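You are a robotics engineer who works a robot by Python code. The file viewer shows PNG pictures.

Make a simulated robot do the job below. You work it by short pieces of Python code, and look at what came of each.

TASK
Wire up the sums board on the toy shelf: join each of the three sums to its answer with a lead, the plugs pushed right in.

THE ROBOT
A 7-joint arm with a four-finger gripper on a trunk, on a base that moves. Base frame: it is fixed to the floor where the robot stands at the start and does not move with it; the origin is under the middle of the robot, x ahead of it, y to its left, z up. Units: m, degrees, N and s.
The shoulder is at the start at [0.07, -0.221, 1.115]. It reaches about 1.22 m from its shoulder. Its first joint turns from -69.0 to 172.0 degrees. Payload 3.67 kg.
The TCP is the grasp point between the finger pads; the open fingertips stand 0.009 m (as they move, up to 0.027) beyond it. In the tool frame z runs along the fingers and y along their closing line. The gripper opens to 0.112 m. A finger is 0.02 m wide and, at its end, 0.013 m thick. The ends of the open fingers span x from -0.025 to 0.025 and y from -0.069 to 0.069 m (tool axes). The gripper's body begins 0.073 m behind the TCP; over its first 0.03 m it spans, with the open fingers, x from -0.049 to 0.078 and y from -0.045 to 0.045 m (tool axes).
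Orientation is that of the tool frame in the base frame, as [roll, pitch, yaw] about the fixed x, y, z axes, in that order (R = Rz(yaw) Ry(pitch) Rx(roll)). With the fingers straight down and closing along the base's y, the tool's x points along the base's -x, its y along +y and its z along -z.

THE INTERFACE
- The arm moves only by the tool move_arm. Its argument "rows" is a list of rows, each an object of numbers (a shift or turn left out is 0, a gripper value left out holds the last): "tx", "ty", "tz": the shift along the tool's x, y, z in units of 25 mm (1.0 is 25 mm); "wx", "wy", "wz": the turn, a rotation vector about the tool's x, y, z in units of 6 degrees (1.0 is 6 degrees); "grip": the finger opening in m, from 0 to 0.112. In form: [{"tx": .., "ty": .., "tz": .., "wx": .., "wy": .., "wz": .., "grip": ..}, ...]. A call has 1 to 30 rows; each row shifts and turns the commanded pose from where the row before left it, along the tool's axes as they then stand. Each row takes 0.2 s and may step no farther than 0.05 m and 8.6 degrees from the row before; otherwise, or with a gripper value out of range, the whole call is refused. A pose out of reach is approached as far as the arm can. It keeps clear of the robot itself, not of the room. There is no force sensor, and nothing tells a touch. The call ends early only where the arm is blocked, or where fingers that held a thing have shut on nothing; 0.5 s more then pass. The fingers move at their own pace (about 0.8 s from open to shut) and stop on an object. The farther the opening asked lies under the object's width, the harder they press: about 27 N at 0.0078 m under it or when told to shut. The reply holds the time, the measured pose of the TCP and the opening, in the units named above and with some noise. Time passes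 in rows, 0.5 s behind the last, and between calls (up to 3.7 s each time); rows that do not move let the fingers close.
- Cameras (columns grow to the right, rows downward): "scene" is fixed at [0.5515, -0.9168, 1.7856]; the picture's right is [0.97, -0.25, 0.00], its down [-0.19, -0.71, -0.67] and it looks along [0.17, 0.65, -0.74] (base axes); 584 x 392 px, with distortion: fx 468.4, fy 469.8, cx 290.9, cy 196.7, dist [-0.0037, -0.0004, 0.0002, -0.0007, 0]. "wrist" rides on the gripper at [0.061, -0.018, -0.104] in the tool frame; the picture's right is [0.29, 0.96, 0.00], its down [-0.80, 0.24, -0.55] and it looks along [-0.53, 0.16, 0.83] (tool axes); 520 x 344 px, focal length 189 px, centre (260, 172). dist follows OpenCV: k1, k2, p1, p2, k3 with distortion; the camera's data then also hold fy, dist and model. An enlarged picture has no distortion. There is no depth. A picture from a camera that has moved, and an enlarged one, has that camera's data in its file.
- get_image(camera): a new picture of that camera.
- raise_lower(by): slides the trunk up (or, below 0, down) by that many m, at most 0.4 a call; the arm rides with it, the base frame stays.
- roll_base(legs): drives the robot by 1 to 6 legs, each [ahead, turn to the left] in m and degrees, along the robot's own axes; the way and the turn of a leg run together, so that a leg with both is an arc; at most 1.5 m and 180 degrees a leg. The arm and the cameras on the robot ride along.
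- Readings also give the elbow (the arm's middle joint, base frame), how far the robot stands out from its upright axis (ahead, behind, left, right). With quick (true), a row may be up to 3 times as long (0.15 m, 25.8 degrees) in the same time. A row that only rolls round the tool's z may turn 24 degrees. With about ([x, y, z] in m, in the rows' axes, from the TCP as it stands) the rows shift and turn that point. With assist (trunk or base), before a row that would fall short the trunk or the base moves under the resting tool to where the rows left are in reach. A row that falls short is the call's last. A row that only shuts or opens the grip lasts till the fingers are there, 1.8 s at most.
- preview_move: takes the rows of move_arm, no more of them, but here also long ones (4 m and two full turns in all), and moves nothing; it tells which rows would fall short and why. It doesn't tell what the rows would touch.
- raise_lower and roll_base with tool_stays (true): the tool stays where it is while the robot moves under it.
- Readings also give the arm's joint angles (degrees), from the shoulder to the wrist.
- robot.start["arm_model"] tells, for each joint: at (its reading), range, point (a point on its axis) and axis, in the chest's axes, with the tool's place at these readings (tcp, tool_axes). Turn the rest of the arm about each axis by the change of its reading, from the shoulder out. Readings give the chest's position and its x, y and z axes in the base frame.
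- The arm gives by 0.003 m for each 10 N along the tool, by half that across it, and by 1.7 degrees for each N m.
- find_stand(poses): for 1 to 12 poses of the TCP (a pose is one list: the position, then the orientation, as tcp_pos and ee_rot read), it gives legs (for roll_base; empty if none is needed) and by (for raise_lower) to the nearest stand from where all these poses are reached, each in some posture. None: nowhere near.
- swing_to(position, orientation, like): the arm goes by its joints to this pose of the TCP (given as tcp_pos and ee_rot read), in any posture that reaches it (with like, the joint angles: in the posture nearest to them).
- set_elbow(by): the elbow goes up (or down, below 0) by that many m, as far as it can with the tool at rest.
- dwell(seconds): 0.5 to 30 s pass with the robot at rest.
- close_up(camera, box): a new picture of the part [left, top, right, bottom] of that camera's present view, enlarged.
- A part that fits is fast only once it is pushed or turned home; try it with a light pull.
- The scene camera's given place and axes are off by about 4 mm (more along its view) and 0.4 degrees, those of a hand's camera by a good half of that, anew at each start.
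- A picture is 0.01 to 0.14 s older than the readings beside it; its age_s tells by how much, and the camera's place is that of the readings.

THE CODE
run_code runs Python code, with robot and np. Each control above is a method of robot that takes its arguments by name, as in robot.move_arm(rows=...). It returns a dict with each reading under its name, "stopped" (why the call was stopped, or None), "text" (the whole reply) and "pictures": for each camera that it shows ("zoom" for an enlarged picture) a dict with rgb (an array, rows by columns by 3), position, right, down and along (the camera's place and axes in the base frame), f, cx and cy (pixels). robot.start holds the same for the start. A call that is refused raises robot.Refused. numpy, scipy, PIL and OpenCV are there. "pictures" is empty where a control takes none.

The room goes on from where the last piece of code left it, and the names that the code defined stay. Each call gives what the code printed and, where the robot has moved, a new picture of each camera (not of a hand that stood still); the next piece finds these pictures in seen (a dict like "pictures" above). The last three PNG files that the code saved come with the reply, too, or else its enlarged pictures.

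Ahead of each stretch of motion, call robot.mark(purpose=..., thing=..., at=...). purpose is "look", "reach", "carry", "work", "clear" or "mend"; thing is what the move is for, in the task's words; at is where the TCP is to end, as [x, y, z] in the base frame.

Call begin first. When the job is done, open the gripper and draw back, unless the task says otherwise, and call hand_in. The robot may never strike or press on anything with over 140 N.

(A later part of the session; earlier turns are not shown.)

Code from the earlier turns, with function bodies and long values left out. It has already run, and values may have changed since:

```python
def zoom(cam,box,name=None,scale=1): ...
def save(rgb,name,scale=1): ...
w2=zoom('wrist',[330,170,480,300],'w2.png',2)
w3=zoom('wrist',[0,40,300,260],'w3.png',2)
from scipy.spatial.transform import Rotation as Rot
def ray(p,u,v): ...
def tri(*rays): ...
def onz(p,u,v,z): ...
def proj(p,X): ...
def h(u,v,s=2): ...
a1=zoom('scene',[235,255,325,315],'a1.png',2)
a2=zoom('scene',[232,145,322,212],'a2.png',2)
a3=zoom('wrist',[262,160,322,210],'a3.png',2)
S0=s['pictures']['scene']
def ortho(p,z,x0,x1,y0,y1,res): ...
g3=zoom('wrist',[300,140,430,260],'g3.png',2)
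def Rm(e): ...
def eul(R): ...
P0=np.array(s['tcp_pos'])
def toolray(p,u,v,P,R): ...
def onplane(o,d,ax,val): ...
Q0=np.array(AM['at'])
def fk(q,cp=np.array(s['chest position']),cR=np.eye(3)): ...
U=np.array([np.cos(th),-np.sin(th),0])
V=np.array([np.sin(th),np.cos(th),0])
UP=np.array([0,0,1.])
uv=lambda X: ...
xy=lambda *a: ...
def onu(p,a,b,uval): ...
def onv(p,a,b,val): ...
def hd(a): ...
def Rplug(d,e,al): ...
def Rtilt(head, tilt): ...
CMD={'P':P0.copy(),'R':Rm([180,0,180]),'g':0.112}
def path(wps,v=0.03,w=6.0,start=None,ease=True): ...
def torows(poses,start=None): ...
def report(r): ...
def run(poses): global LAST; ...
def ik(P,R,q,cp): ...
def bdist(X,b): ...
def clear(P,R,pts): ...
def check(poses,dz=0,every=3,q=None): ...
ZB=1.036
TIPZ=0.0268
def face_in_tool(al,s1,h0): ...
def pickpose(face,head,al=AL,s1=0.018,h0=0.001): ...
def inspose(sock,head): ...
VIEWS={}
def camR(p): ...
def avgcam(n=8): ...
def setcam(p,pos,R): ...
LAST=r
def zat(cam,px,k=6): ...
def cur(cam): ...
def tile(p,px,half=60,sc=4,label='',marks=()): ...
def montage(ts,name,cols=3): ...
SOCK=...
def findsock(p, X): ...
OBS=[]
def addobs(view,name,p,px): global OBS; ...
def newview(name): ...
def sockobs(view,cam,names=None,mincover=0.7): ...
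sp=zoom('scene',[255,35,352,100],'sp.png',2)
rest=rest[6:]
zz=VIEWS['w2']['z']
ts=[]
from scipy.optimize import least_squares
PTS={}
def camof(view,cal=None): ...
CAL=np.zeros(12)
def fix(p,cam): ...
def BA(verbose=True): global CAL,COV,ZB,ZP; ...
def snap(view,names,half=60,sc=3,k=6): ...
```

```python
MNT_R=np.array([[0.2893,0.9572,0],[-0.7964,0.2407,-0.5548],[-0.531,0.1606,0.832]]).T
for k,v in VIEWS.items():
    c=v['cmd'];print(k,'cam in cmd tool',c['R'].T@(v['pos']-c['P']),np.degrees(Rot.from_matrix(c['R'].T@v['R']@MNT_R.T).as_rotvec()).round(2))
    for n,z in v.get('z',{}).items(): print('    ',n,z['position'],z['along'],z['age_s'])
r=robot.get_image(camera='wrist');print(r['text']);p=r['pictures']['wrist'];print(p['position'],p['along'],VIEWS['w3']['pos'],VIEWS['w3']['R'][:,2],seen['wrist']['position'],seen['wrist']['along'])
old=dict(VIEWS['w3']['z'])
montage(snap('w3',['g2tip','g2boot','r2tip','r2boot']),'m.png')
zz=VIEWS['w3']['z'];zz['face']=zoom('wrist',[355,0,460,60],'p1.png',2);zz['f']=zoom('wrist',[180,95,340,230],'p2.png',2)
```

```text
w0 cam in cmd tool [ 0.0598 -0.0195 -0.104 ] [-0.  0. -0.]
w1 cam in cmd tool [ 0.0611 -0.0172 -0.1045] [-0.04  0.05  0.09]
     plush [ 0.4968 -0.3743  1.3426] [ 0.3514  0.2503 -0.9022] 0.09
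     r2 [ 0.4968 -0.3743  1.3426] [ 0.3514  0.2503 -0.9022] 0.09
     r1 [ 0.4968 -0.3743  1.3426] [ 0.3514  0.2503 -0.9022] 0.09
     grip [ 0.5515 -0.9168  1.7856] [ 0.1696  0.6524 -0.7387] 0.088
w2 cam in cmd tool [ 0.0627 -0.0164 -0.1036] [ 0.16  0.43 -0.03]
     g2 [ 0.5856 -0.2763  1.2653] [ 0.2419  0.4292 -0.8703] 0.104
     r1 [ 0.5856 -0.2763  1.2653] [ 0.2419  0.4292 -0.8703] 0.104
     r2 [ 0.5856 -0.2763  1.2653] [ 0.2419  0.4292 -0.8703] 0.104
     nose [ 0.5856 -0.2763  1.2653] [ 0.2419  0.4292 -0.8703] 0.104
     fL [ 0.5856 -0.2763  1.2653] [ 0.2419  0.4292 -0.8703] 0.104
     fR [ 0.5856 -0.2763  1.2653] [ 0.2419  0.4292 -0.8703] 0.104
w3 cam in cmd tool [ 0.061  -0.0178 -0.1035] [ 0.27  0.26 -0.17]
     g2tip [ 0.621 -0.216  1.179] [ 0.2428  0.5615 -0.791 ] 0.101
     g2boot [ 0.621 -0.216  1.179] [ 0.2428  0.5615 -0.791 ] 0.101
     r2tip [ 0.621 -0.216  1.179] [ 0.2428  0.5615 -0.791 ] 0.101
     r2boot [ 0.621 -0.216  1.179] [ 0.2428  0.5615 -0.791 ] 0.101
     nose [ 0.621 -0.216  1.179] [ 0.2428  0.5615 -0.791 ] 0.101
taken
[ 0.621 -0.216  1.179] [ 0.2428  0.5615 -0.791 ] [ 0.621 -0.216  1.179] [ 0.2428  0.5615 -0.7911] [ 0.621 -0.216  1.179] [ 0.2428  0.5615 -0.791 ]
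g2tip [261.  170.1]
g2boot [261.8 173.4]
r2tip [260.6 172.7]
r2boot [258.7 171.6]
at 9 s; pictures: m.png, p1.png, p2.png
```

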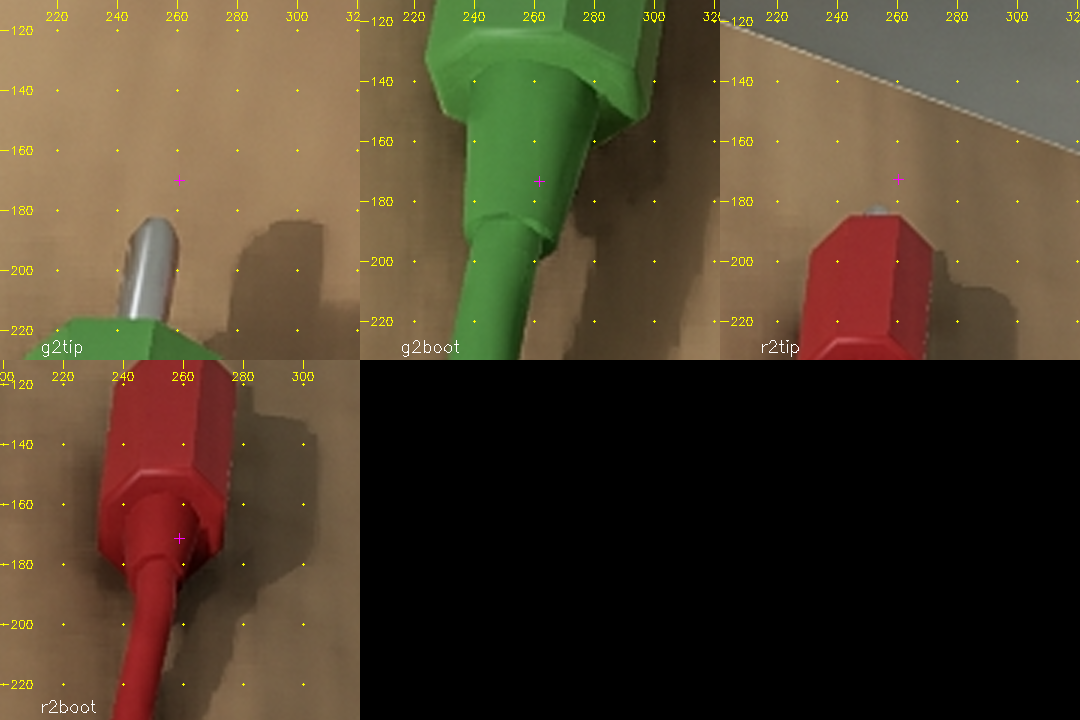

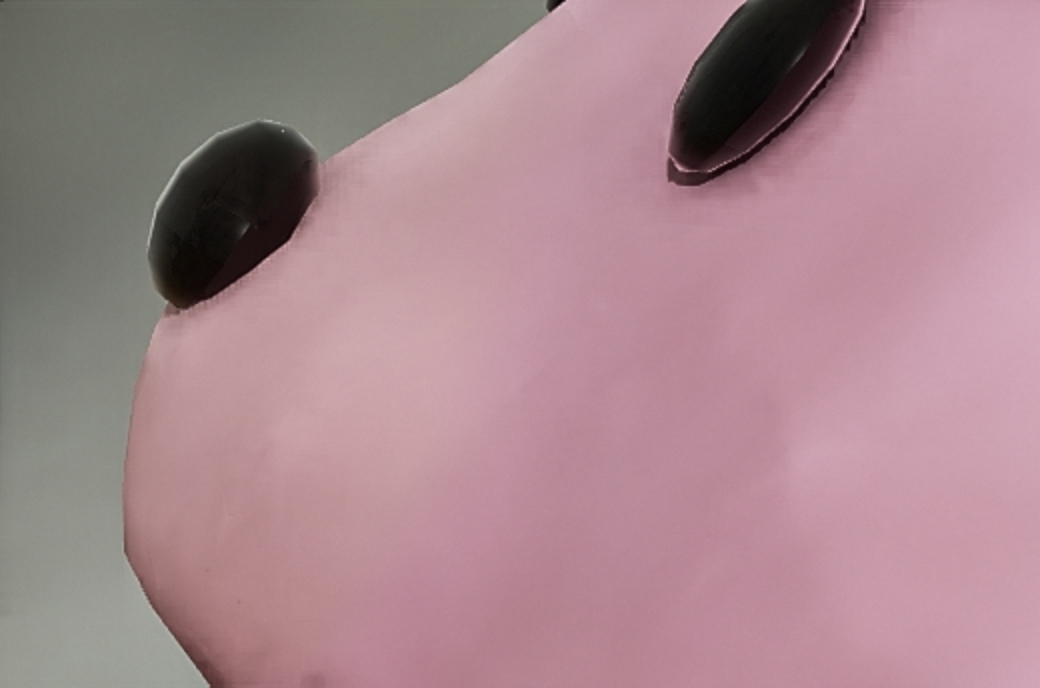

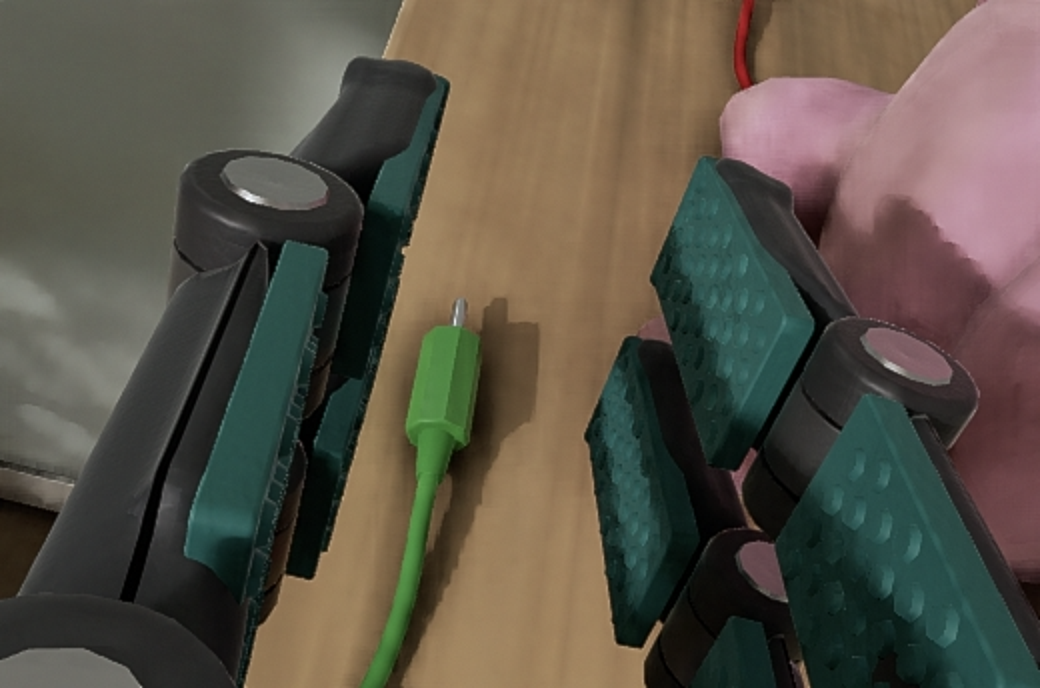

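```python
def rest_(sec=0.5):
    global LAST
    LAST=robot.dwell(seconds=sec);report(LAST);p=cur('wrist');print('   cam',p['position'],p['along'],p['right'])
    return p
ps=[rest_() for _ in range(2)]
zold=VIEWS['w3']['z']
newview('w3')
montage(snap('w3',['g2tip','g2boot','r2tip','r2boot']),'m.png',2)
zz=VIEWS['w3']['z'];zz['face']=zoom('wrist',[355,0,460,60],'p1.png',2);zz['f']=zoom('wrist',[210,100,320,205],'p2.png',2)
```

```text
stopped: None | uvz [ 0.6652 -0.0239  1.0858] err mm [0.2 1.1 0.8] rot err [ 0.24  0.1  -0.32] gap 0.0352
   q [130.1, -3.7, -18.1, 117.8, 87.9, -85.6, 13.7] elbow [ 0.5196 -0.1062  1.6008] chest [-0.0007, 0.0001, 1.2958]
   cam [ 0.6211 -0.2158  1.1791] [ 0.2435  0.5604 -0.7915] [ 0.9616 -0.033   0.2725]
stopped: None | uvz [ 0.6652 -0.0238  1.0858] err mm [0.2 1.2 0.8] rot err [ 0.24  0.1  -0.32] gap 0.0352
   q [130.1, -3.7, -18.1, 117.8, 87.9, -85.6, 13.7] elbow [ 0.5196 -0.1062  1.6008] chest [-0.0007, 0.0001, 1.2958]
   cam [ 0.6212 -0.2157  1.179 ] [ 0.2435  0.5604 -0.7916] [ 0.9616 -0.033   0.2725]
g2tip [259.4 172.7]
g2boot [260.  173.3]
r2tip [260.2 171.5]
r2boot [261.1 173.7]
at 10 s; pictures: scene, wrist, m.png, p1.png, p2.png
```

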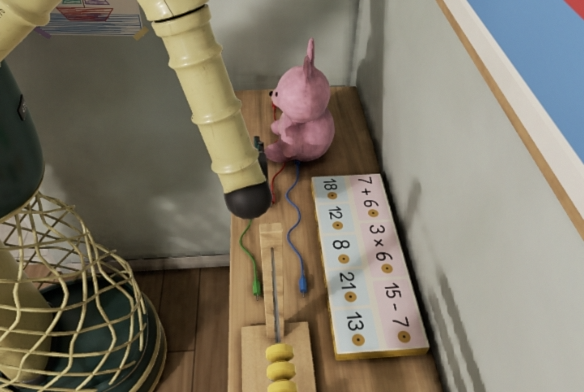

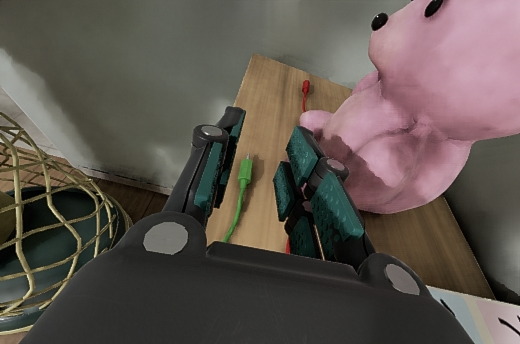

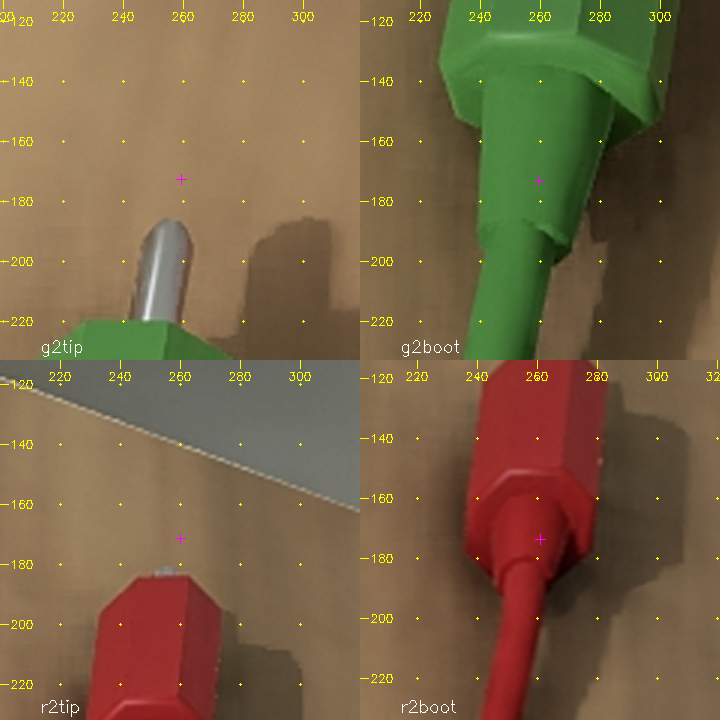

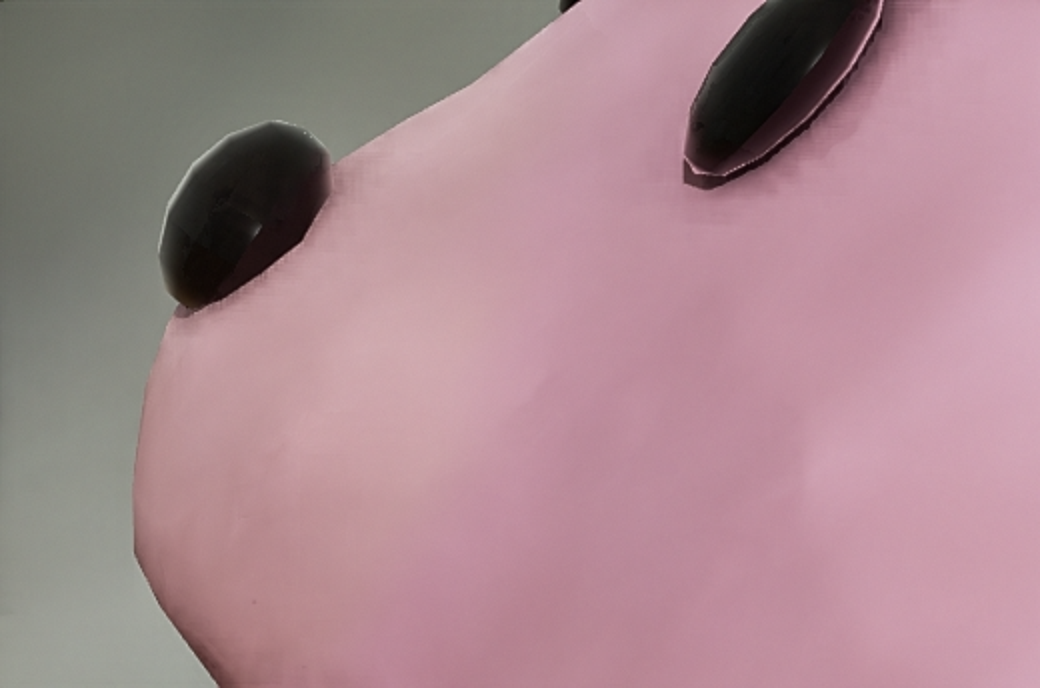

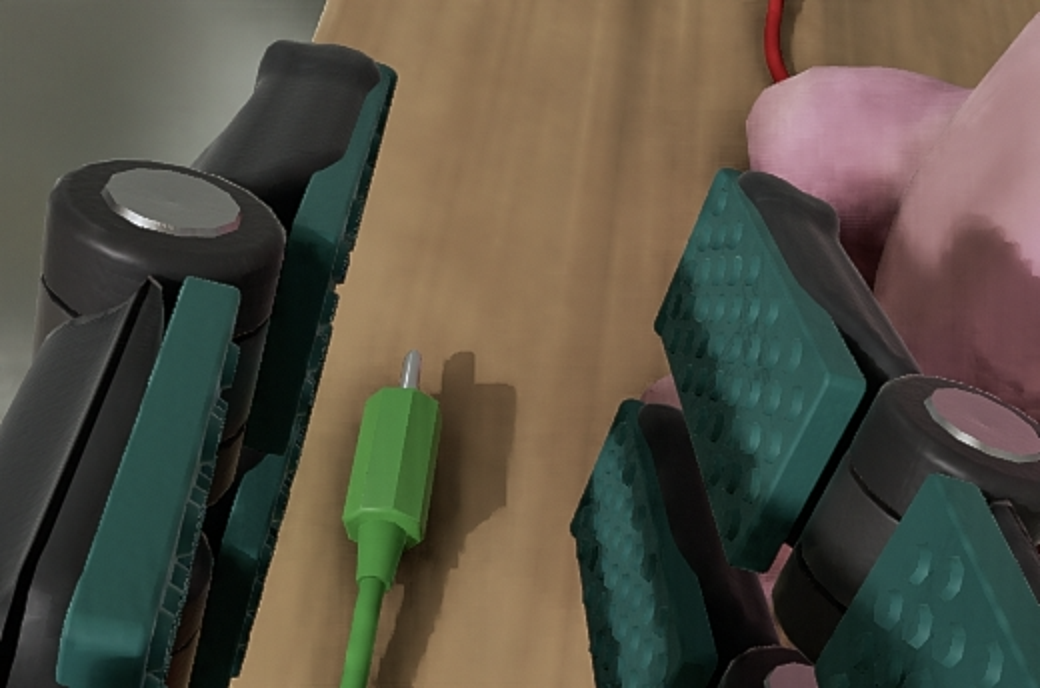

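```python
addobs('w3','g2tip',zz['g2tip'],(255.7,189.5));addobs('w3','g2boot',zz['g2boot'],(254.5,196.5));addobs('w3','r2tip',zz['r2tip'],(255.3,183));addobs('w3','r2boot',zz['r2boot'],(255,187.5));addobs('w3','nose',zz['face'],h(246,214))
for k in('w1','w2'): VIEWS[k]['sg']=np.array([.0015]*3+[.007]*3)
PAD=[] # (gap id, side, xsign, outer?, tip?, xy)
def addpad(g,p,lst):
    for side,xs,outer,tip,a in lst:
        px=h(*a);PAD.append((g,side,xs,outer,tip,np.array([(px[0]-p['cx'])/p['f'],(px[1]-p['cy'])/p['f']])))
addpad(0,g3,[(1,1,1,1,(460,66)),(1,1,0,1,(372,202)),(1,1,1,0,(705,338)),(1,1,0,0,(555,480)),(1,-1,0,1,(330,266)),(1,-1,1,1,(261,368)),(1,-1,0,0,(498,568)),(1,-1,1,0,(386,668))])
addpad(0,w3,[(-1,1,1,1,(555,187)),(-1,1,0,1,(550,285)),(-1,1,1,0,(405,281))])
addpad(1,zz['f'],[(1,1,1,1,(719,169)),(1,1,0,1,(654,327)),(1,1,1,0,(829,376)),(1,1,0,0,(729,566)),(1,-1,0,1,(621,401)),(1,-1,1,1,(570,528)),(1,-1,0,0,(693,650)),(-1,1,1,1,(398,70))])
MNT_P=VIEWS['w3']['Rt'].T@(VIEWS['w3']['pos']-VIEWS['w3']['P']);print(MNT_P)
MNT_R=Rot.from_matrix(MNT_R).as_matrix()
PP0=np.array([0.0247,0.0053,0.0087,0.0267,0.046,0.0005]);PPS=np.array([.0004,.0005,.0006,.0006,.003,.0005])
def padres(cal,pp):
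    pos=MNT_P+MNT_R@cal[6:9];R=MNT_R@Rot.from_rotvec(cal[9:12]).as_matrix();r=[]
    for g,side,xs,outer,tip,m in PAD:
        X=np.array([xs*pp[0 if outer else 1],side*([0.056,0.0176][g]+pp[5]),pp[2+g]-(0 if tip else pp[4])]);c=R.T@(X-pos);r+=list((c[:2]/c[2]-m)/0.003)
    return r+list((pp-PP0)/PPS)
def BA(verbose=True):
    global CAL,ZB,ZP,COV,PP
    names=sorted({o[1] for o in OBS});views=sorted({o[0] for o in OBS}-{'scene'})
    X0=[];nm=[]
    for n in names:
        rs=[]
        for v,k,xy_ in OBS:
            if k==n: pos,R=camof(v);d=R@np.r_[xy_,1];rs.append((pos,d/np.linalg.norm(d)))
        if n in SOCK: X0.append(SOCK[n]);nm.append(n)
        elif len(rs)>1: X0.append(tri(*rs)[0]);nm.append(n)
    ob=[o for o in OBS if o[1] in nm];nv=len(views)
    sgv=np.array([VIEWS[v].get('sg',np.array([.0006]*3+[.0012]*3)) for v in views])
    def res(x):
        cal=x[:12];zb,zp=x[12:14];dv=x[20:20+6*nv].reshape(-1,6);X=x[20+6*nv:].reshape(-1,3);r=[]
        cams={'scene':camof('scene',cal)}
        for i,v in enumerate(views):
            pos,R=camof(v,cal);cams[v]=(pos+dv[i,:3],R@Rot.from_rotvec(dv[i,3:]).as_matrix())
        for v,k,m in ob:
            pos,R=cams[v];c=R.T@(X[nm.index(k)]-pos)
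            sg=(0.0002 if v=='scene' else 0.0006)*(1 if k in SOCK else 2)*(3 if k in('nose','eye','ear1','ear2') else 1)
            r+=list((c[:2]/c[2]-m)/sg)
        r+=list(cal/np.array([.004,.004,.007,.007,.007,.007,.0022,.0022,.003,.004,.004,.004]))
        r+=list((dv/sgv).ravel())
        for i,k in enumerate(nm):
            if k in SOCK: r.append((X[i,2]-zb)/0.0001)
            if k.endswith('tip') or k.endswith('boot'): r.append((X[i,2]-zp)/0.0003)
        return np.array(r+padres(cal,x[14:20]))
    x0=np.r_[CAL,ZB,1.012,PP0,np.zeros(6*nv),np.ravel(X0)]
    so=least_squares(res,x0,loss='soft_l1',x_scale=0.001);x=so.x;COV=np.linalg.inv(so.jac.T@so.jac);sd=np.sqrt(np.diag(COV))
    CAL=x[:12];ZB,ZP=x[12:14];PP=x[14:20];X=x[20+6*nv:].reshape(-1,3)
    for i,v in enumerate(views): VIEWS[v]['dv']=x[20+6*i:26+6*i]
    for i,k in enumerate(nm):
        PTS[k]=X[i]
        if k in SOCK: SOCK[k]=X[i]
    print('cal',(CAL*1000).round(1),'pad',(PP*1000).round(1),'\nsd',(sd[:14]*1000).round(1),'ZB %.4f ZP %.4f'%(ZB,ZP),'cost',round(so.cost,1))
    rr=so.fun[:2*len(ob)].reshape(-1,2)
    print('big res',[(o[0],o[1],r_.round(1)) for o,r_ in zip(ob,rr) if np.abs(r_).max()>2])
    for v in views[-4:]: print(v,(VIEWS[v]['dv']*1000).round(1))
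    if verbose:
        for k in nm: print(k,uv(PTS[k]))
BA();print(np.round(padres(CAL,PP),1))
```

```text
[ 0.0602 -0.018  -0.1038]
cal [ 1.1  3.8 -4.3  2.6 -1.3 -7.2 -1.4 -2.5  0.2  1.1  3.7  2.4] pad [24.6  5.2  8.5 26.7 46.   0.6] 
sd [2.8 3.8 2.7 3.6 2.7 3.1 0.3 0.4 0.9 2.  2.1 1.8 1.6 1.7] ZB 1.0299 ZP 1.0084 cost 31.0
big res []
w0 [ 0.   0.2  0.1 -0.4  0.   0.2]
w1 [-0.2 -0.   0.1 -0.4 -3.2  1.8]
w2 [ 0.5 -1.4 -0.7 -3.2 -2.6 -3.2]
w3 [-0.1  0.1 -0.  -0.  -0.1 -0.1]
12 [ 0.8493 -0.2021  1.0299]
13 [ 0.8509 -0.4541  1.0299]
15-7 [ 0.9307 -0.4536  1.0299]
18 [ 0.8487 -0.118   1.0299]
21 [ 0.8504 -0.3702  1.0299]
3x6 [ 0.9298 -0.3136  1.0299]
7+6 [ 0.929  -0.1737  1.0299]
8 [ 0.8497 -0.2862  1.0299]
b1tip [ 0.7659 -0.3531  1.0084]
ear1 [0.8016 0.0416 1.2789]
eye [0.7367 0.0623 1.1736]
g1tip [ 0.6789 -0.354   1.0084]
g2boot [0.6635 0.003  1.0084]
g2tip [0.6612 0.0526 1.0083]
nose [0.7255 0.0951 1.1532]
r1tip [ 0.7135 -0.1234  1.0083]
r2boot [0.7361 0.2337 1.0083]
r2tip [0.7395 0.2835 1.0084]
[ 0.2  0.1  0.7 -0.8 -0.3 -1.   0.8  3.8  0.8 -0.7  1.   0.4 -2.3 -1.  -0.5  3.5 -0.3 -0.2 -0.7  0.1  2.5  0.2  1.1 -0.4  1.1 -1.2 -2.2  0.4 -1.8
  0.7  1.4 -0.8  1.  -1.4 -4.4  2.  -1.1 -0.4 -0.3 -0.1 -0.3 -0.1 -0.   0.3]
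at 10 s; pictures: none, as the robot has not moved
```

```python
def hold(n=2,pose=None):
    return [pose or (CMD['P'],CMD['R'],CMD['g'])]*n
def go(wps,v=0.03,w=6,settle=2,chk=False):
    pl=path(wps,v,w)
    if chk: check(pl,every=4)
    return run(pl+hold(settle,pl[-1]))
def plugmodel(face,d,e,rad=0.007):
    d=np.array(d)/np.linalg.norm(d);e=e-d*(e@d);e=e/np.linalg.norm(e);y=np.cross(d,e);L=[]
    def ring(sx,r,n=8): return np.array([face-sx*d+r*(np.cos(a)*e+np.sin(a)*y) for a in np.linspace(0,2*np.pi,n+1)+np.pi/8])
    L+=[ring(0,rad),ring(0.026,rad),ring(0.036,0.0026,12),ring(-0.012,0.0017,12),ring(-0.014,0.0009,8)]
    return L
def projL(p,L): return [np.array([proj(p,X) for X in l]) for l in L]
def padmodel(P,R,gap,sides=(1,-1),xs=(1,-1)):
    return [np.array([P+R@np.array([a*x,sd*(gap/2+PP[5]),z]) for x,z in [(PP[0],PP[3]-PP[4]),(PP[0],PP[3]),(PP[1],PP[3]),(PP[1],PP[3]-PP[4])]]) for sd in sides for a in xs]
A=[];b=[]
for k in('w1','w2','w3'):
    v=VIEWS[k];Rt=v['R']@MNT_R.T;A.append(np.c_[np.eye(3),Rt]);b.append(v['pos']-v['P'])
A.append(np.c_[np.eye(3),VIEWS['w0']['R']@MNT_R.T]);b.append(VIEWS['w0']['pos']-P0)
so=np.linalg.lstsq(np.vstack(A),np.concatenate(b),rcond=None);print(so[0],np.vstack(A)@so[0]-np.concatenate(b))
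d=PTS['g2tip']-PTS['g2boot'];d[2]=0;d/=np.linalg.norm(d);HEAD=np.degrees(np.arctan2(-d@U,d@V));face=PTS['g2tip']-0.014*d;print(HEAD)
Pg,Rg=pickpose(face,HEAD)
go([(Pg+[0,0,0.005],Rg,0.031)],v=0.018)
newview('w4')
def lookplug(face,d,name='p1.png',k=4,half=165,sc=3,pads=True):
    p0=fix(cur('wrist'),'wrist');z=zat('wrist',proj(p0,face-0.012*d),k);pf=fix(z,'wrist')
    Rt=camR(z)@MNT_R.T;Pt=z['position']-Rt@MNT_P
    L=plugmodel(face,d,UP)+(padmodel(Pt,Rt,LAST['finger_gap'],xs=(-1,)) if pads else [])
    save(tile(pf,(260,172),half,sc,'',projL(pf,L)),name);return z
z=lookplug(face,d)
montage(snap('w4',['g2tip','g2boot','r2tip','r2boot']),'m.png',2)
```

```text
[-0.0806 -0.0702  0.1178 -0.0203  0.0512  0.014 ] [ 0.0007 -0.0004 -0.0003  0.0001 -0.0007 -0.0003 -0.0002  0.0006  0.0008 -0.0006  0.0005 -0.0002]
2.654553743612317
stopped: None | uvz [0.6644 0.0057 1.0394] err mm [ 0.9  1.1 -1.1] rot err [ 0.12  0.2  -0.16] gap 0.032
   q [125.7, -4.6, -15.1, 116.2, 91.0, -83.7, 11.4] elbow [ 0.5407 -0.0926  1.5695] chest [0.0001, -0.0006, 1.294]
g2tip [261.7 170.4]
g2boot [258.3 172.8]
r2tip [259.6 171. ]
r2boot [259.8 172.8]
at 11 s; pictures: scene, wrist, p1.png, m.png
```

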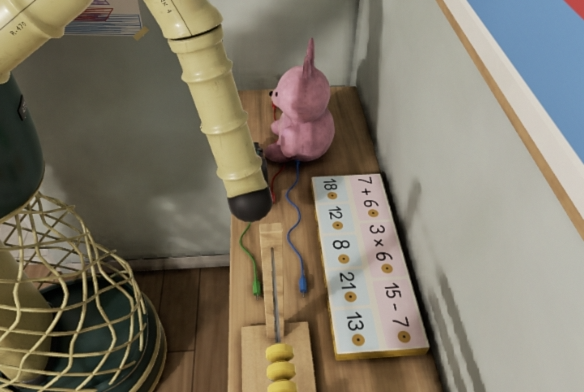

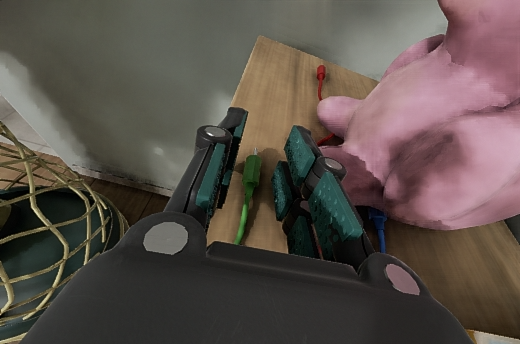

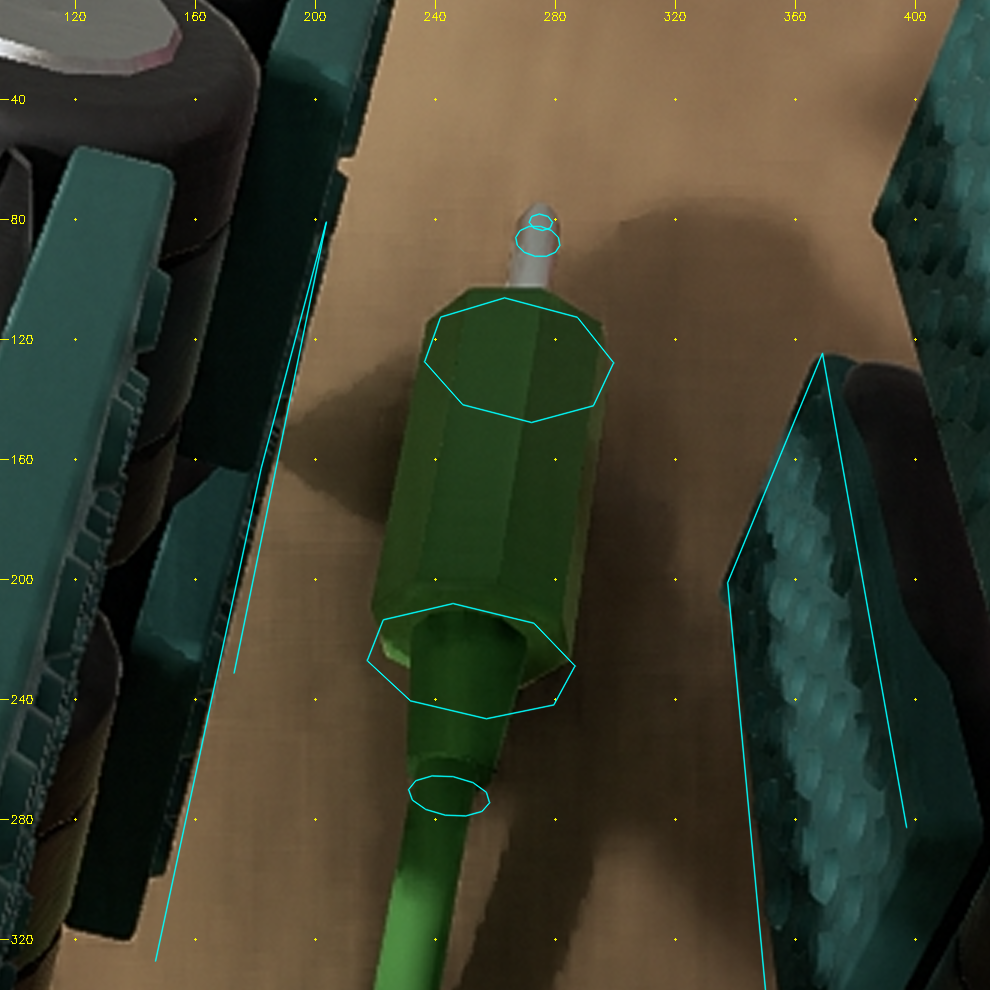

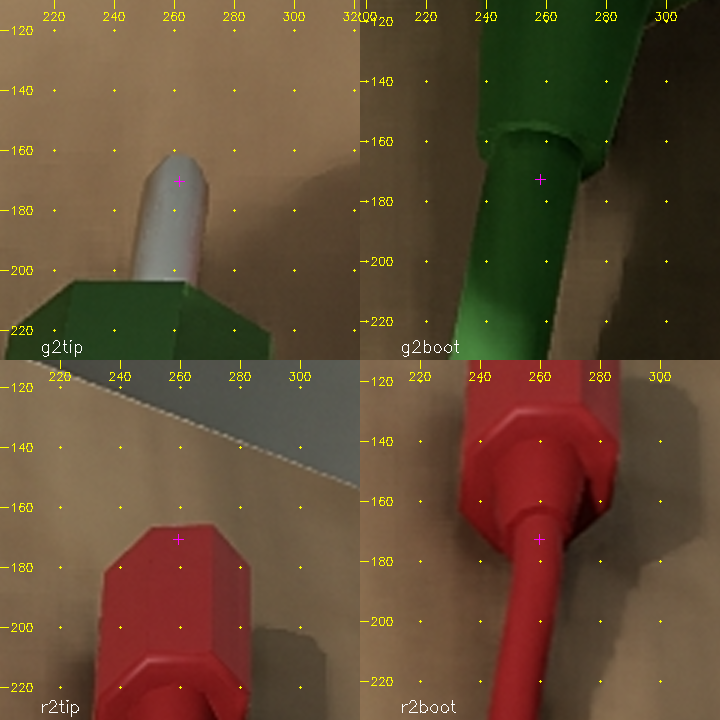

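```python
zz=VIEWS['w4']['z']
addobs('w4','g2tip',zz['g2tip'],(261.5,165.5));addobs('w4','g2boot',zz['g2boot'],(258.5,163));addobs('w4','r2boot',zz['r2boot'],(258.5,169.5))
MNT_P=np.array([0.0607,-0.0183,-0.104])
def plugmodel(face,d,e,rad=0.0068):
    d=np.array(d)/np.linalg.norm(d);e=e-d*(e@d);e=e/np.linalg.norm(e);y=np.cross(d,e)
    def ring(sx,r,n=8): return np.array([face-sx*d+r*(np.cos(a)*e+np.sin(a)*y) for a in np.linspace(0,2*np.pi,n+1)])
    return [ring(0,rad),ring(0.0255,rad),ring(0.036,0.0026,12),ring(-0.012,0.0016,12),ring(-0.014,0.0009,8)]
BA(False)
def truetool(view):
    v=VIEWS[view];dv=v.get('dv',np.zeros(6));Rc=v['R']@Rot.from_rotvec(dv[3:]).as_matrix();Rt=Rc@MNT_R.T
    return v['pos']+dv[:3]-Rt@MNT_P,Rt
Pt,Rt=truetool('w4');print('true-cmd',uv(Pt-CMD['P']))
d=PTS['g2tip']-PTS['g2boot'];print(uv(d));d[2]=0;d/=np.linalg.norm(d);HEAD=np.degrees(np.arctan2(-d@U,d@V));face=PTS['g2tip']-0.014*d;print(HEAD,uv(face))
print('corner rel. face',uv(Pt+Rt@np.array([-0.025,0,TIPZ])-face))
z6=zat('wrist',(252,170),6);zz['body']=z6
pf=fix(z6,'wrist');dv=VIEWS['w4']['dv'];pf=setcam(pf,pf['position']+dv[:3],camR(pf)@Rot.from_rotvec(dv[3:]).as_matrix())
pf['rgb']=(255*(pf['rgb']/255.)**0.6).astype(np.uint8)
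save(tile(pf,(260,172),170,3,'',projL(pf,plugmodel(face,d,UP))),'p1.png')
```

```text
cal [ 1.6  3.9 -4.1  2.8 -1.5 -7.3 -1.4 -2.1  0.6  1.6  3.9  2.4] pad [24.6  5.3  8.5 26.7 46.   0.7] 
sd [2.9 3.8 2.7 3.6 2.7 3.1 0.3 0.4 0.9 1.9 2.  1.8 1.5 1.5] ZB 1.0292 ZP 1.0077 cost 31.7
big res []
w1 [-0.2 -0.  -0.   0.1 -2.6  1.9]
w2 [ 0.5 -1.  -0.8 -2.7 -2.2 -3.3]
w3 [-0.1  0.6  0.1  0.2 -0.2 -0.2]
w4 [ 0.  -0.4 -0.1 -0.2  0.1  0.1]
true-cmd [0.0007 0.0024 0.0001]
[-0.0023  0.0495 -0.0001]
2.636307760267119 [0.6621 0.0394 1.0076]
corner rel. face [ 0.0012 -0.0162  0.0001]
at 11 s; pictures: p1.png
```

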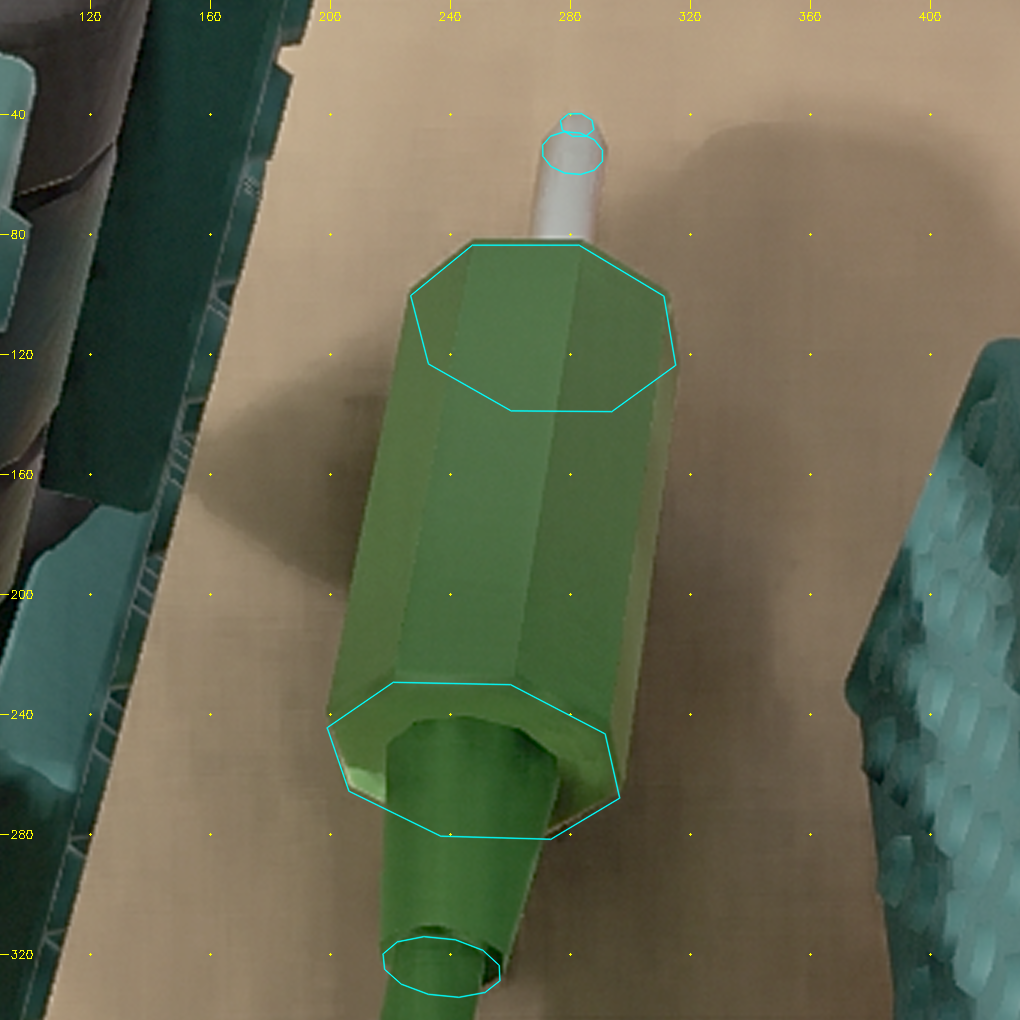

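```python
AL=71.5;RP=0.007
OFF=Pt-CMD['P']
Pg,Rg=pickpose(face,HEAD,AL,0.017,0.001)
go([(Pg-OFF,Rg,None)],v=0.004)
newview('w5');zz=VIEWS['w5']['z']
z6=zat('wrist',(255,168),5);zz['body']=z6
def bright(p,g=0.6):
    p=dict(p);p['rgb']=(255*(p['rgb']/255.)**g).astype(np.uint8);return p
pf=bright(fix(z6,'wrist'))
Pt,Rt=truetool('w5');print('true-cmd',uv(Pt-CMD['P']),'corner rel. face',uv(Pt+Rt@np.array([-0.025,0,TIPZ])-face))
cn=Pt+Rt@np.array([-0.025,-0.016,TIPZ]);foot=cn.copy();foot[2]=ZP-0.007
save(tile(pf,(260,172),170,3,'',projL(pf,plugmodel(face,d,UP)+[[cn],[foot]])),'p1.png')
```

```text
stopped: None | uvz [0.6638 0.0027 1.0359] err mm [0.9 0.1 2.2] rot err [ 0.36  0.2  -0.02] gap 0.032
   q [124.3, -3.1, -14.5, 115.5, 90.7, -85.0, 10.4] elbow [ 0.5461 -0.1049  1.561 ] chest [-0.0003, -0.0002, 1.294]
true-cmd [0.0007 0.0026 0.0022] corner rel. face [ 0.0006 -0.0166 -0.0039]
at 12 s; pictures: scene, wrist, p1.png
```

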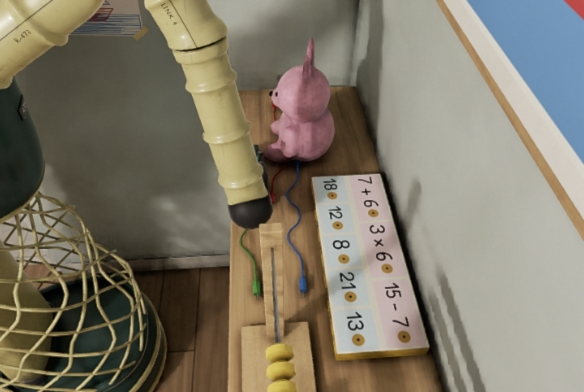

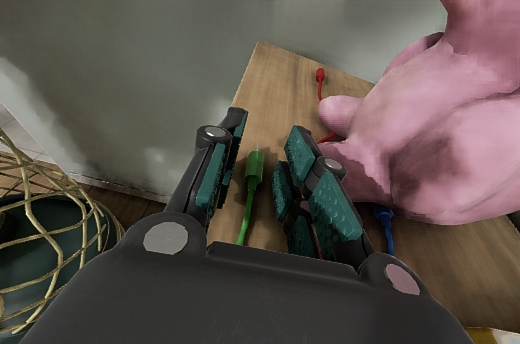

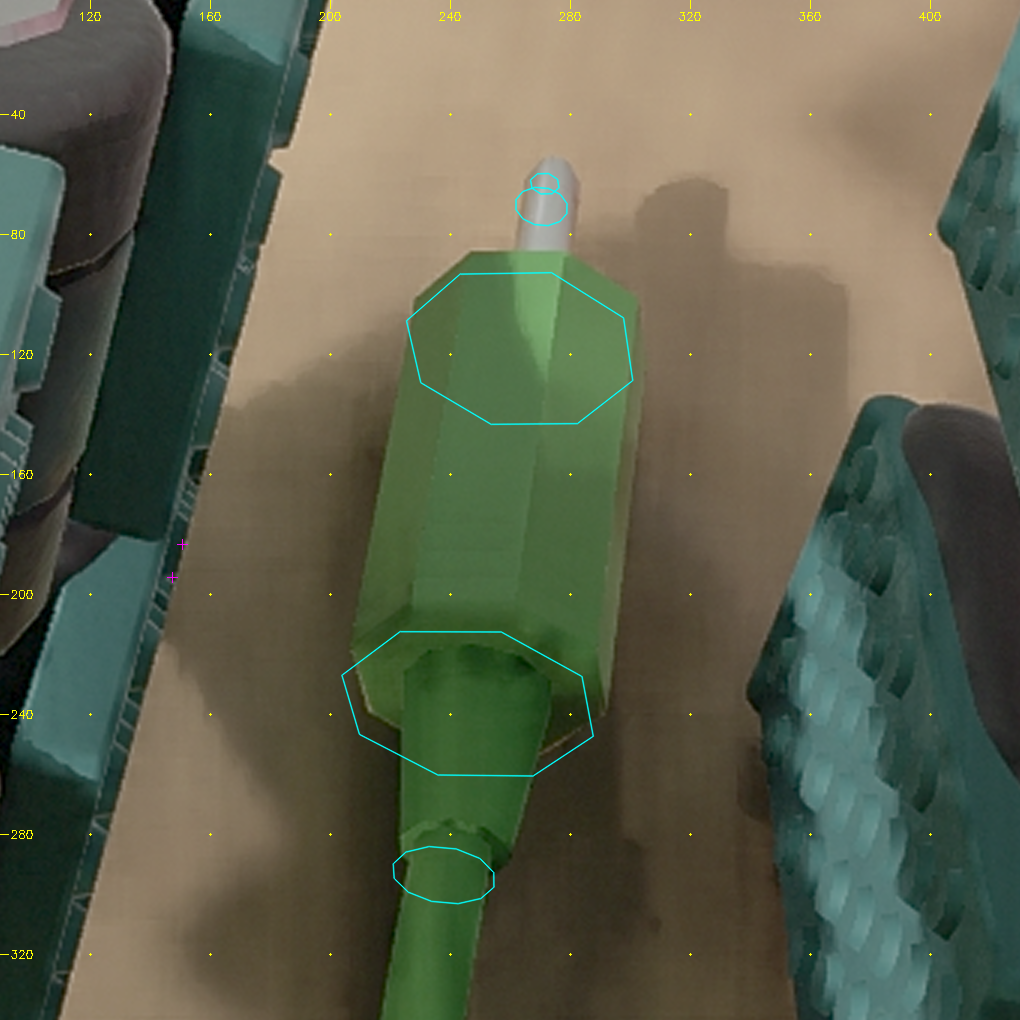

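```python
def camfromtool(p,P,R):
    return fix(setcam(p,P+R@MNT_P,R@MNT_R),'wrist')
P4,R4=truetool('w4');dR=VIEWS['w4']['cmd']['R'].T@R4
for nm_,(P_,R_) in {'cmd+off':(CMD['P']+OFF,CMD['R']@dR),'cmdP,readR':(CMD['P']+OFF,Rt),'read':(Pt,Rt)}.items():
    pf=camfromtool(z6,P_,R_);print(nm_,proj(pf,PTS['g2tip']),proj(pf,PTS['g2boot']),proj(pf,plugmodel(face,d,UP)[0][0]))
print('seen',(275,58),(242.5,284),(279,86))
montage(snap('w5',['g2tip','g2boot','r2boot']),'m.png',3)
for q,cp in [([130.1, -3.7, -18.1, 117.8, 87.9, -85.6, 13.7],'w3'),([125.7, -4.6, -15.1, 116.2, 91.0, -83.7, 11.4],'w4'),(LAST['joint angles'],'w5')]:
    print(cp,uv(fk(np.array(q),np.array([0,0,1.295]))[0]-VIEWS[cp]['cmd']['P']))
```

```text
cmd+off [273.9355  54.4063] [241.2338 282.2267] [276.592   83.4831]
cmdP,readR [274.4546  54.2778] [241.6321 282.1899] [277.0044  83.3841]
read [271.4296  63.0976] [238.2653 290.7151] [273.6915  92.7249]
seen (275, 58) (242.5, 284) (279, 86)
g2tip [258.7 170.3]
g2boot [260.9 173.4]
r2boot [260.5 171.8]
w3 [0.0003 0.0014 0.001 ]
w4 [0.0001 0.0011 0.001 ]
w5 [0.0002 0.0017 0.0016]
at 12 s; pictures: m.png
```

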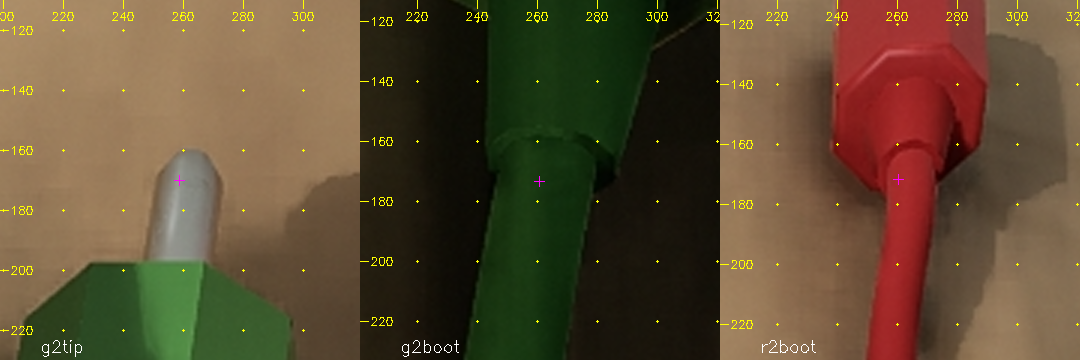

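```python
zz=VIEWS['w5']['z']
addobs('w5','g2tip',zz['g2tip'],(262,164));addobs('w5','g2boot',zz['g2boot'],(264.5,164));addobs('w5','r2boot',zz['r2boot'],(264,167.5))
CP=np.array([0,0,1.295])
for k,q in [('w3',[130.1, -3.7, -18.1, 117.8, 87.9, -85.6, 13.7]),('w4',[125.7, -4.6, -15.1, 116.2, 91.0, -83.7, 11.4]),('w5',LAST['joint angles']),('w1',[149.5, -12.7, -38.2, 119.5, 41.9, -76.9, -26.9]),('w2',[138.5, -8.4, -28.2, 116.0, 65.8, -86.8, 0.8])]):
    VIEWS[k]['q']=np.array(q);p_,R_,_,_=fk(np.array(q),CP);v=VIEWS[k]
    print(k,uv(p_-v['cmd']['P']),np.degrees(Rot.from_matrix(v['cmd']['R'].T@R_).as_rotvec()).round(2),np.degrees(Rot.from_matrix(v['cmd']['R'].T@v['R']@MNT_R.T).as_rotvec()).round(2))
print('w0',uv(fk(Q0,np.array([0,0,1.115]))[0]-P0))
FKOFF=xy(0.0002,0.001,0.001)
def bestpose(v):
    p_,R_,_,_=fk(v['q'],CP);P=0.5*(p_-FKOFF)+0.5*v['cmd']['P']
    R=Rot.from_matrix(np.array([R_,v['Rread']])).mean().as_matrix()
    v['pos'],v['R']=P+R@MNT_P,R@MNT_R;v.setdefault('sg',np.array([.0004]*3+[.0012]*3))
for k,v in VIEWS.items():
    v['posread']=v['pos'];v['Rread']=v['R']@MNT_R.T
    if k!='w0': bestpose(v)
VIEWS['w0']['pos']=P0+VIEWS['w0']['Rread']@MNT_P
def newview(name):
    p=cur('wrist');v=dict(posread=np.array(p['position']),Rread=Rot.from_matrix(camR(p)).as_matrix()@MNT_R.T,full=p,cmd=dict(CMD),P=np.array(LAST['tcp_pos']),Rt=Rm(LAST['ee_rot']),z={},q=np.array(LAST['joint angles']),gap=LAST['finger_gap'])
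    bestpose(v);VIEWS[name]=v;return p
def vcam(view,p): return camfromtool(p,*truetool(view))
BA()
Pt,Rt=truetool('w5');face=PTS['g2tip']-0.014*d
print('true-cmd',uv(Pt-CMD['P']),'corner rel. face',uv(Pt+Rt@np.array([-0.025,0,TIPZ])-face))
```

```text
Traceback (most recent call last):
  File "code22", line 5
    for k,q in [('w3',[130.1, -3.7, -18.1, 117.8, 87.9, -85.6, 13.7]),('w4',[125.7, -4.6, -15.1, 116.2, 91.0, -83.7, 11.4]),('w5',LAST['joint angles']),('w1',[149.5, -12.7, -38.2, 119.5, 41.9, -76.9, -26.9]),('w2',[138.5, -8.4, -28.2, 116.0, 65.8, -86.8, 0.8])]):
                                                                                                                                                                                                                                                                     ^
SyntaxError: unmatched ')'
at 12 s; pictures: none, as the robot has not moved
```

```python
zz=VIEWS['w5']['z']
addobs('w5','g2tip',zz['g2tip'],(262,164));addobs('w5','g2boot',zz['g2boot'],(264.5,164));addobs('w5','r2boot',zz['r2boot'],(264,167.5))
CP=np.array([0,0,1.295])
for k,q in [('w3',[130.1, -3.7, -18.1, 117.8, 87.9, -85.6, 13.7]),('w4',[125.7, -4.6, -15.1, 116.2, 91.0, -83.7, 11.4]),('w5',LAST['joint angles']),('w1',[149.5, -12.7, -38.2, 119.5, 41.9, -76.9, -26.9]),('w2',[138.5, -8.4, -28.2, 116.0, 65.8, -86.8, 0.8])]:
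    VIEWS[k]['q']=np.array(q);p_,R_,_,_=fk(np.array(q),CP);v=VIEWS[k]
    print(k,uv(p_-v['cmd']['P']),np.degrees(Rot.from_matrix(v['cmd']['R'].T@R_).as_rotvec()).round(2),np.degrees(Rot.from_matrix(v['cmd']['R'].T@v['R']@MNT_R.T).as_rotvec()).round(2))
print('w0',uv(fk(Q0,np.array([0,0,1.115]))[0]-P0))
FKOFF=xy(0.0002,0.001,0.001)
def bestpose(v):
    p_,R_,_,_=fk(v['q'],CP);P=0.5*(p_-FKOFF)+0.5*v['cmd']['P']
    R=Rot.from_matrix(np.array([R_,v['Rread']])).mean().as_matrix()
    v['pos'],v['R']=P+R@MNT_P,R@MNT_R;v.setdefault('sg',np.array([.0004]*3+[.0012]*3))
for k,v in VIEWS.items():
    v['posread']=v['pos'];v['Rread']=v['R']@MNT_R.T
    if k!='w0': bestpose(v)
VIEWS['w0']['pos']=P0+VIEWS['w0']['Rread']@MNT_P
def newview(name):
    p=cur('wrist');v=dict(posread=np.array(p['position']),Rread=Rot.from_matrix(camR(p)).as_matrix()@MNT_R.T,full=p,cmd=dict(CMD),P=np.array(LAST['tcp_pos']),Rt=Rm(LAST['ee_rot']),z={},q=np.array(LAST['joint angles']),gap=LAST['finger_gap'])
    bestpose(v);VIEWS[name]=v;return p
def vcam(view,p): return camfromtool(p,*truetool(view))
BA()
Pt,Rt=truetool('w5');face=PTS['g2tip']-0.014*d
print('true-cmd',uv(Pt-CMD['P']),'corner rel. face',uv(Pt+Rt@np.array([-0.025,0,TIPZ])-face))
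```

```text
w3 [0.0003 0.0014 0.001 ] [ 0.23  0.11 -0.33] [ 0.24  0.19 -0.22]
w4 [0.0001 0.0011 0.001 ] [ 0.14  0.11 -0.11] [ 0.28  0.26 -0.09]
w5 [0.0002 0.0017 0.0016] [ 0.34  0.   -0.02] [0.34 0.2  0.03]
w1 [-0.0004  0.0017  0.0016] [-0.   -0.05 -0.01] [-0.04  0.05  0.09]
w2 [0.0009 0.0022 0.001 ] [ 0.21  0.1  -0.2 ] [ 0.16  0.43 -0.03]
w0 [-0.0001  0.0007  0.001 ]
cal [ 1.1  2.6 -2.9  0.3 -1.7 -6.6 -1.  -2.1  0.9  2.4  1.5  2.7] pad [24.6  5.3  8.7 26.7 46.   0.6] 
sd [2.8 3.3 2.5 3.2 2.6 3.1 0.3 0.4 0.9 1.9 1.9 1.8 1.4 1.4] ZB 1.0288 ZP 1.0073 cost 31.3
big res []
w2 [ 0.1 -0.5 -0.1 -0.5 -0.7 -2.1]
w3 [-0.2  0.1 -0.1 -0.2 -0.4  0. ]
w4 [ 0.2  0.2 -0.  -0.2 -0.  -0. ]
w5 [ 0.  -0.2  0.2  0.5  0.2 -0.1]
12 [ 0.8486 -0.2025  1.0288]
13 [ 0.8503 -0.4541  1.0288]
15-7 [ 0.9301 -0.4537  1.0288]
18 [ 0.848  -0.1186  1.0288]
21 [ 0.8498 -0.3702  1.0288]
3x6 [ 0.9292 -0.3138  1.0288]
7+6 [ 0.9282 -0.1743  1.0288]
8 [ 0.8491 -0.2864  1.0288]
b1tip [ 0.7654 -0.3531  1.0073]
ear1 [0.8012 0.0409 1.2774]
eye [0.7365 0.0617 1.172 ]
g1tip [ 0.6783 -0.3539  1.0073]
g2boot [0.6631 0.0021 1.0074]
g2tip [0.6608 0.0513 1.0073]
nose [0.725  0.0937 1.152 ]
r1tip [ 0.7131 -0.1241  1.0073]
r2boot [0.7354 0.2322 1.0073]
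r2tip [0.7386 0.2819 1.0074]
true-cmd [0.     0.0002 0.0005] corner rel. face [ 0.0006 -0.017  -0.0052]
at 12 s; pictures: none, as the robot has not moved
```

```python
def grip(g,settle=1):
    return run([(CMD['P'],CMD['R'],g)]*(1+settle))
INH=dict(face=Rt.T@(face-Pt),d=Rt.T@d);print(INH)
grip(0.005,2)
newview('w6');z=zoom('wrist',[205,100,325,210],'p1.png',2)
```

```text
{'face': array([-0.0147,  0.0003,  0.0413]), 'd': array([0.3152, 0.0057, 0.949 ])}
stopped: None | uvz [0.6642 0.0023 1.0355] err mm [ 1.3 -0.3  1.8] rot err [0.47 0.1  0.01] gap 0.0143
   q [124.3, -3.0, -14.5, 115.5, 90.7, -85.0, 10.4] elbow [ 0.549  -0.1059  1.5604] chest [-0.0001, -0.0005, 1.294]
at 14 s; pictures: scene, wrist, p1.png
```

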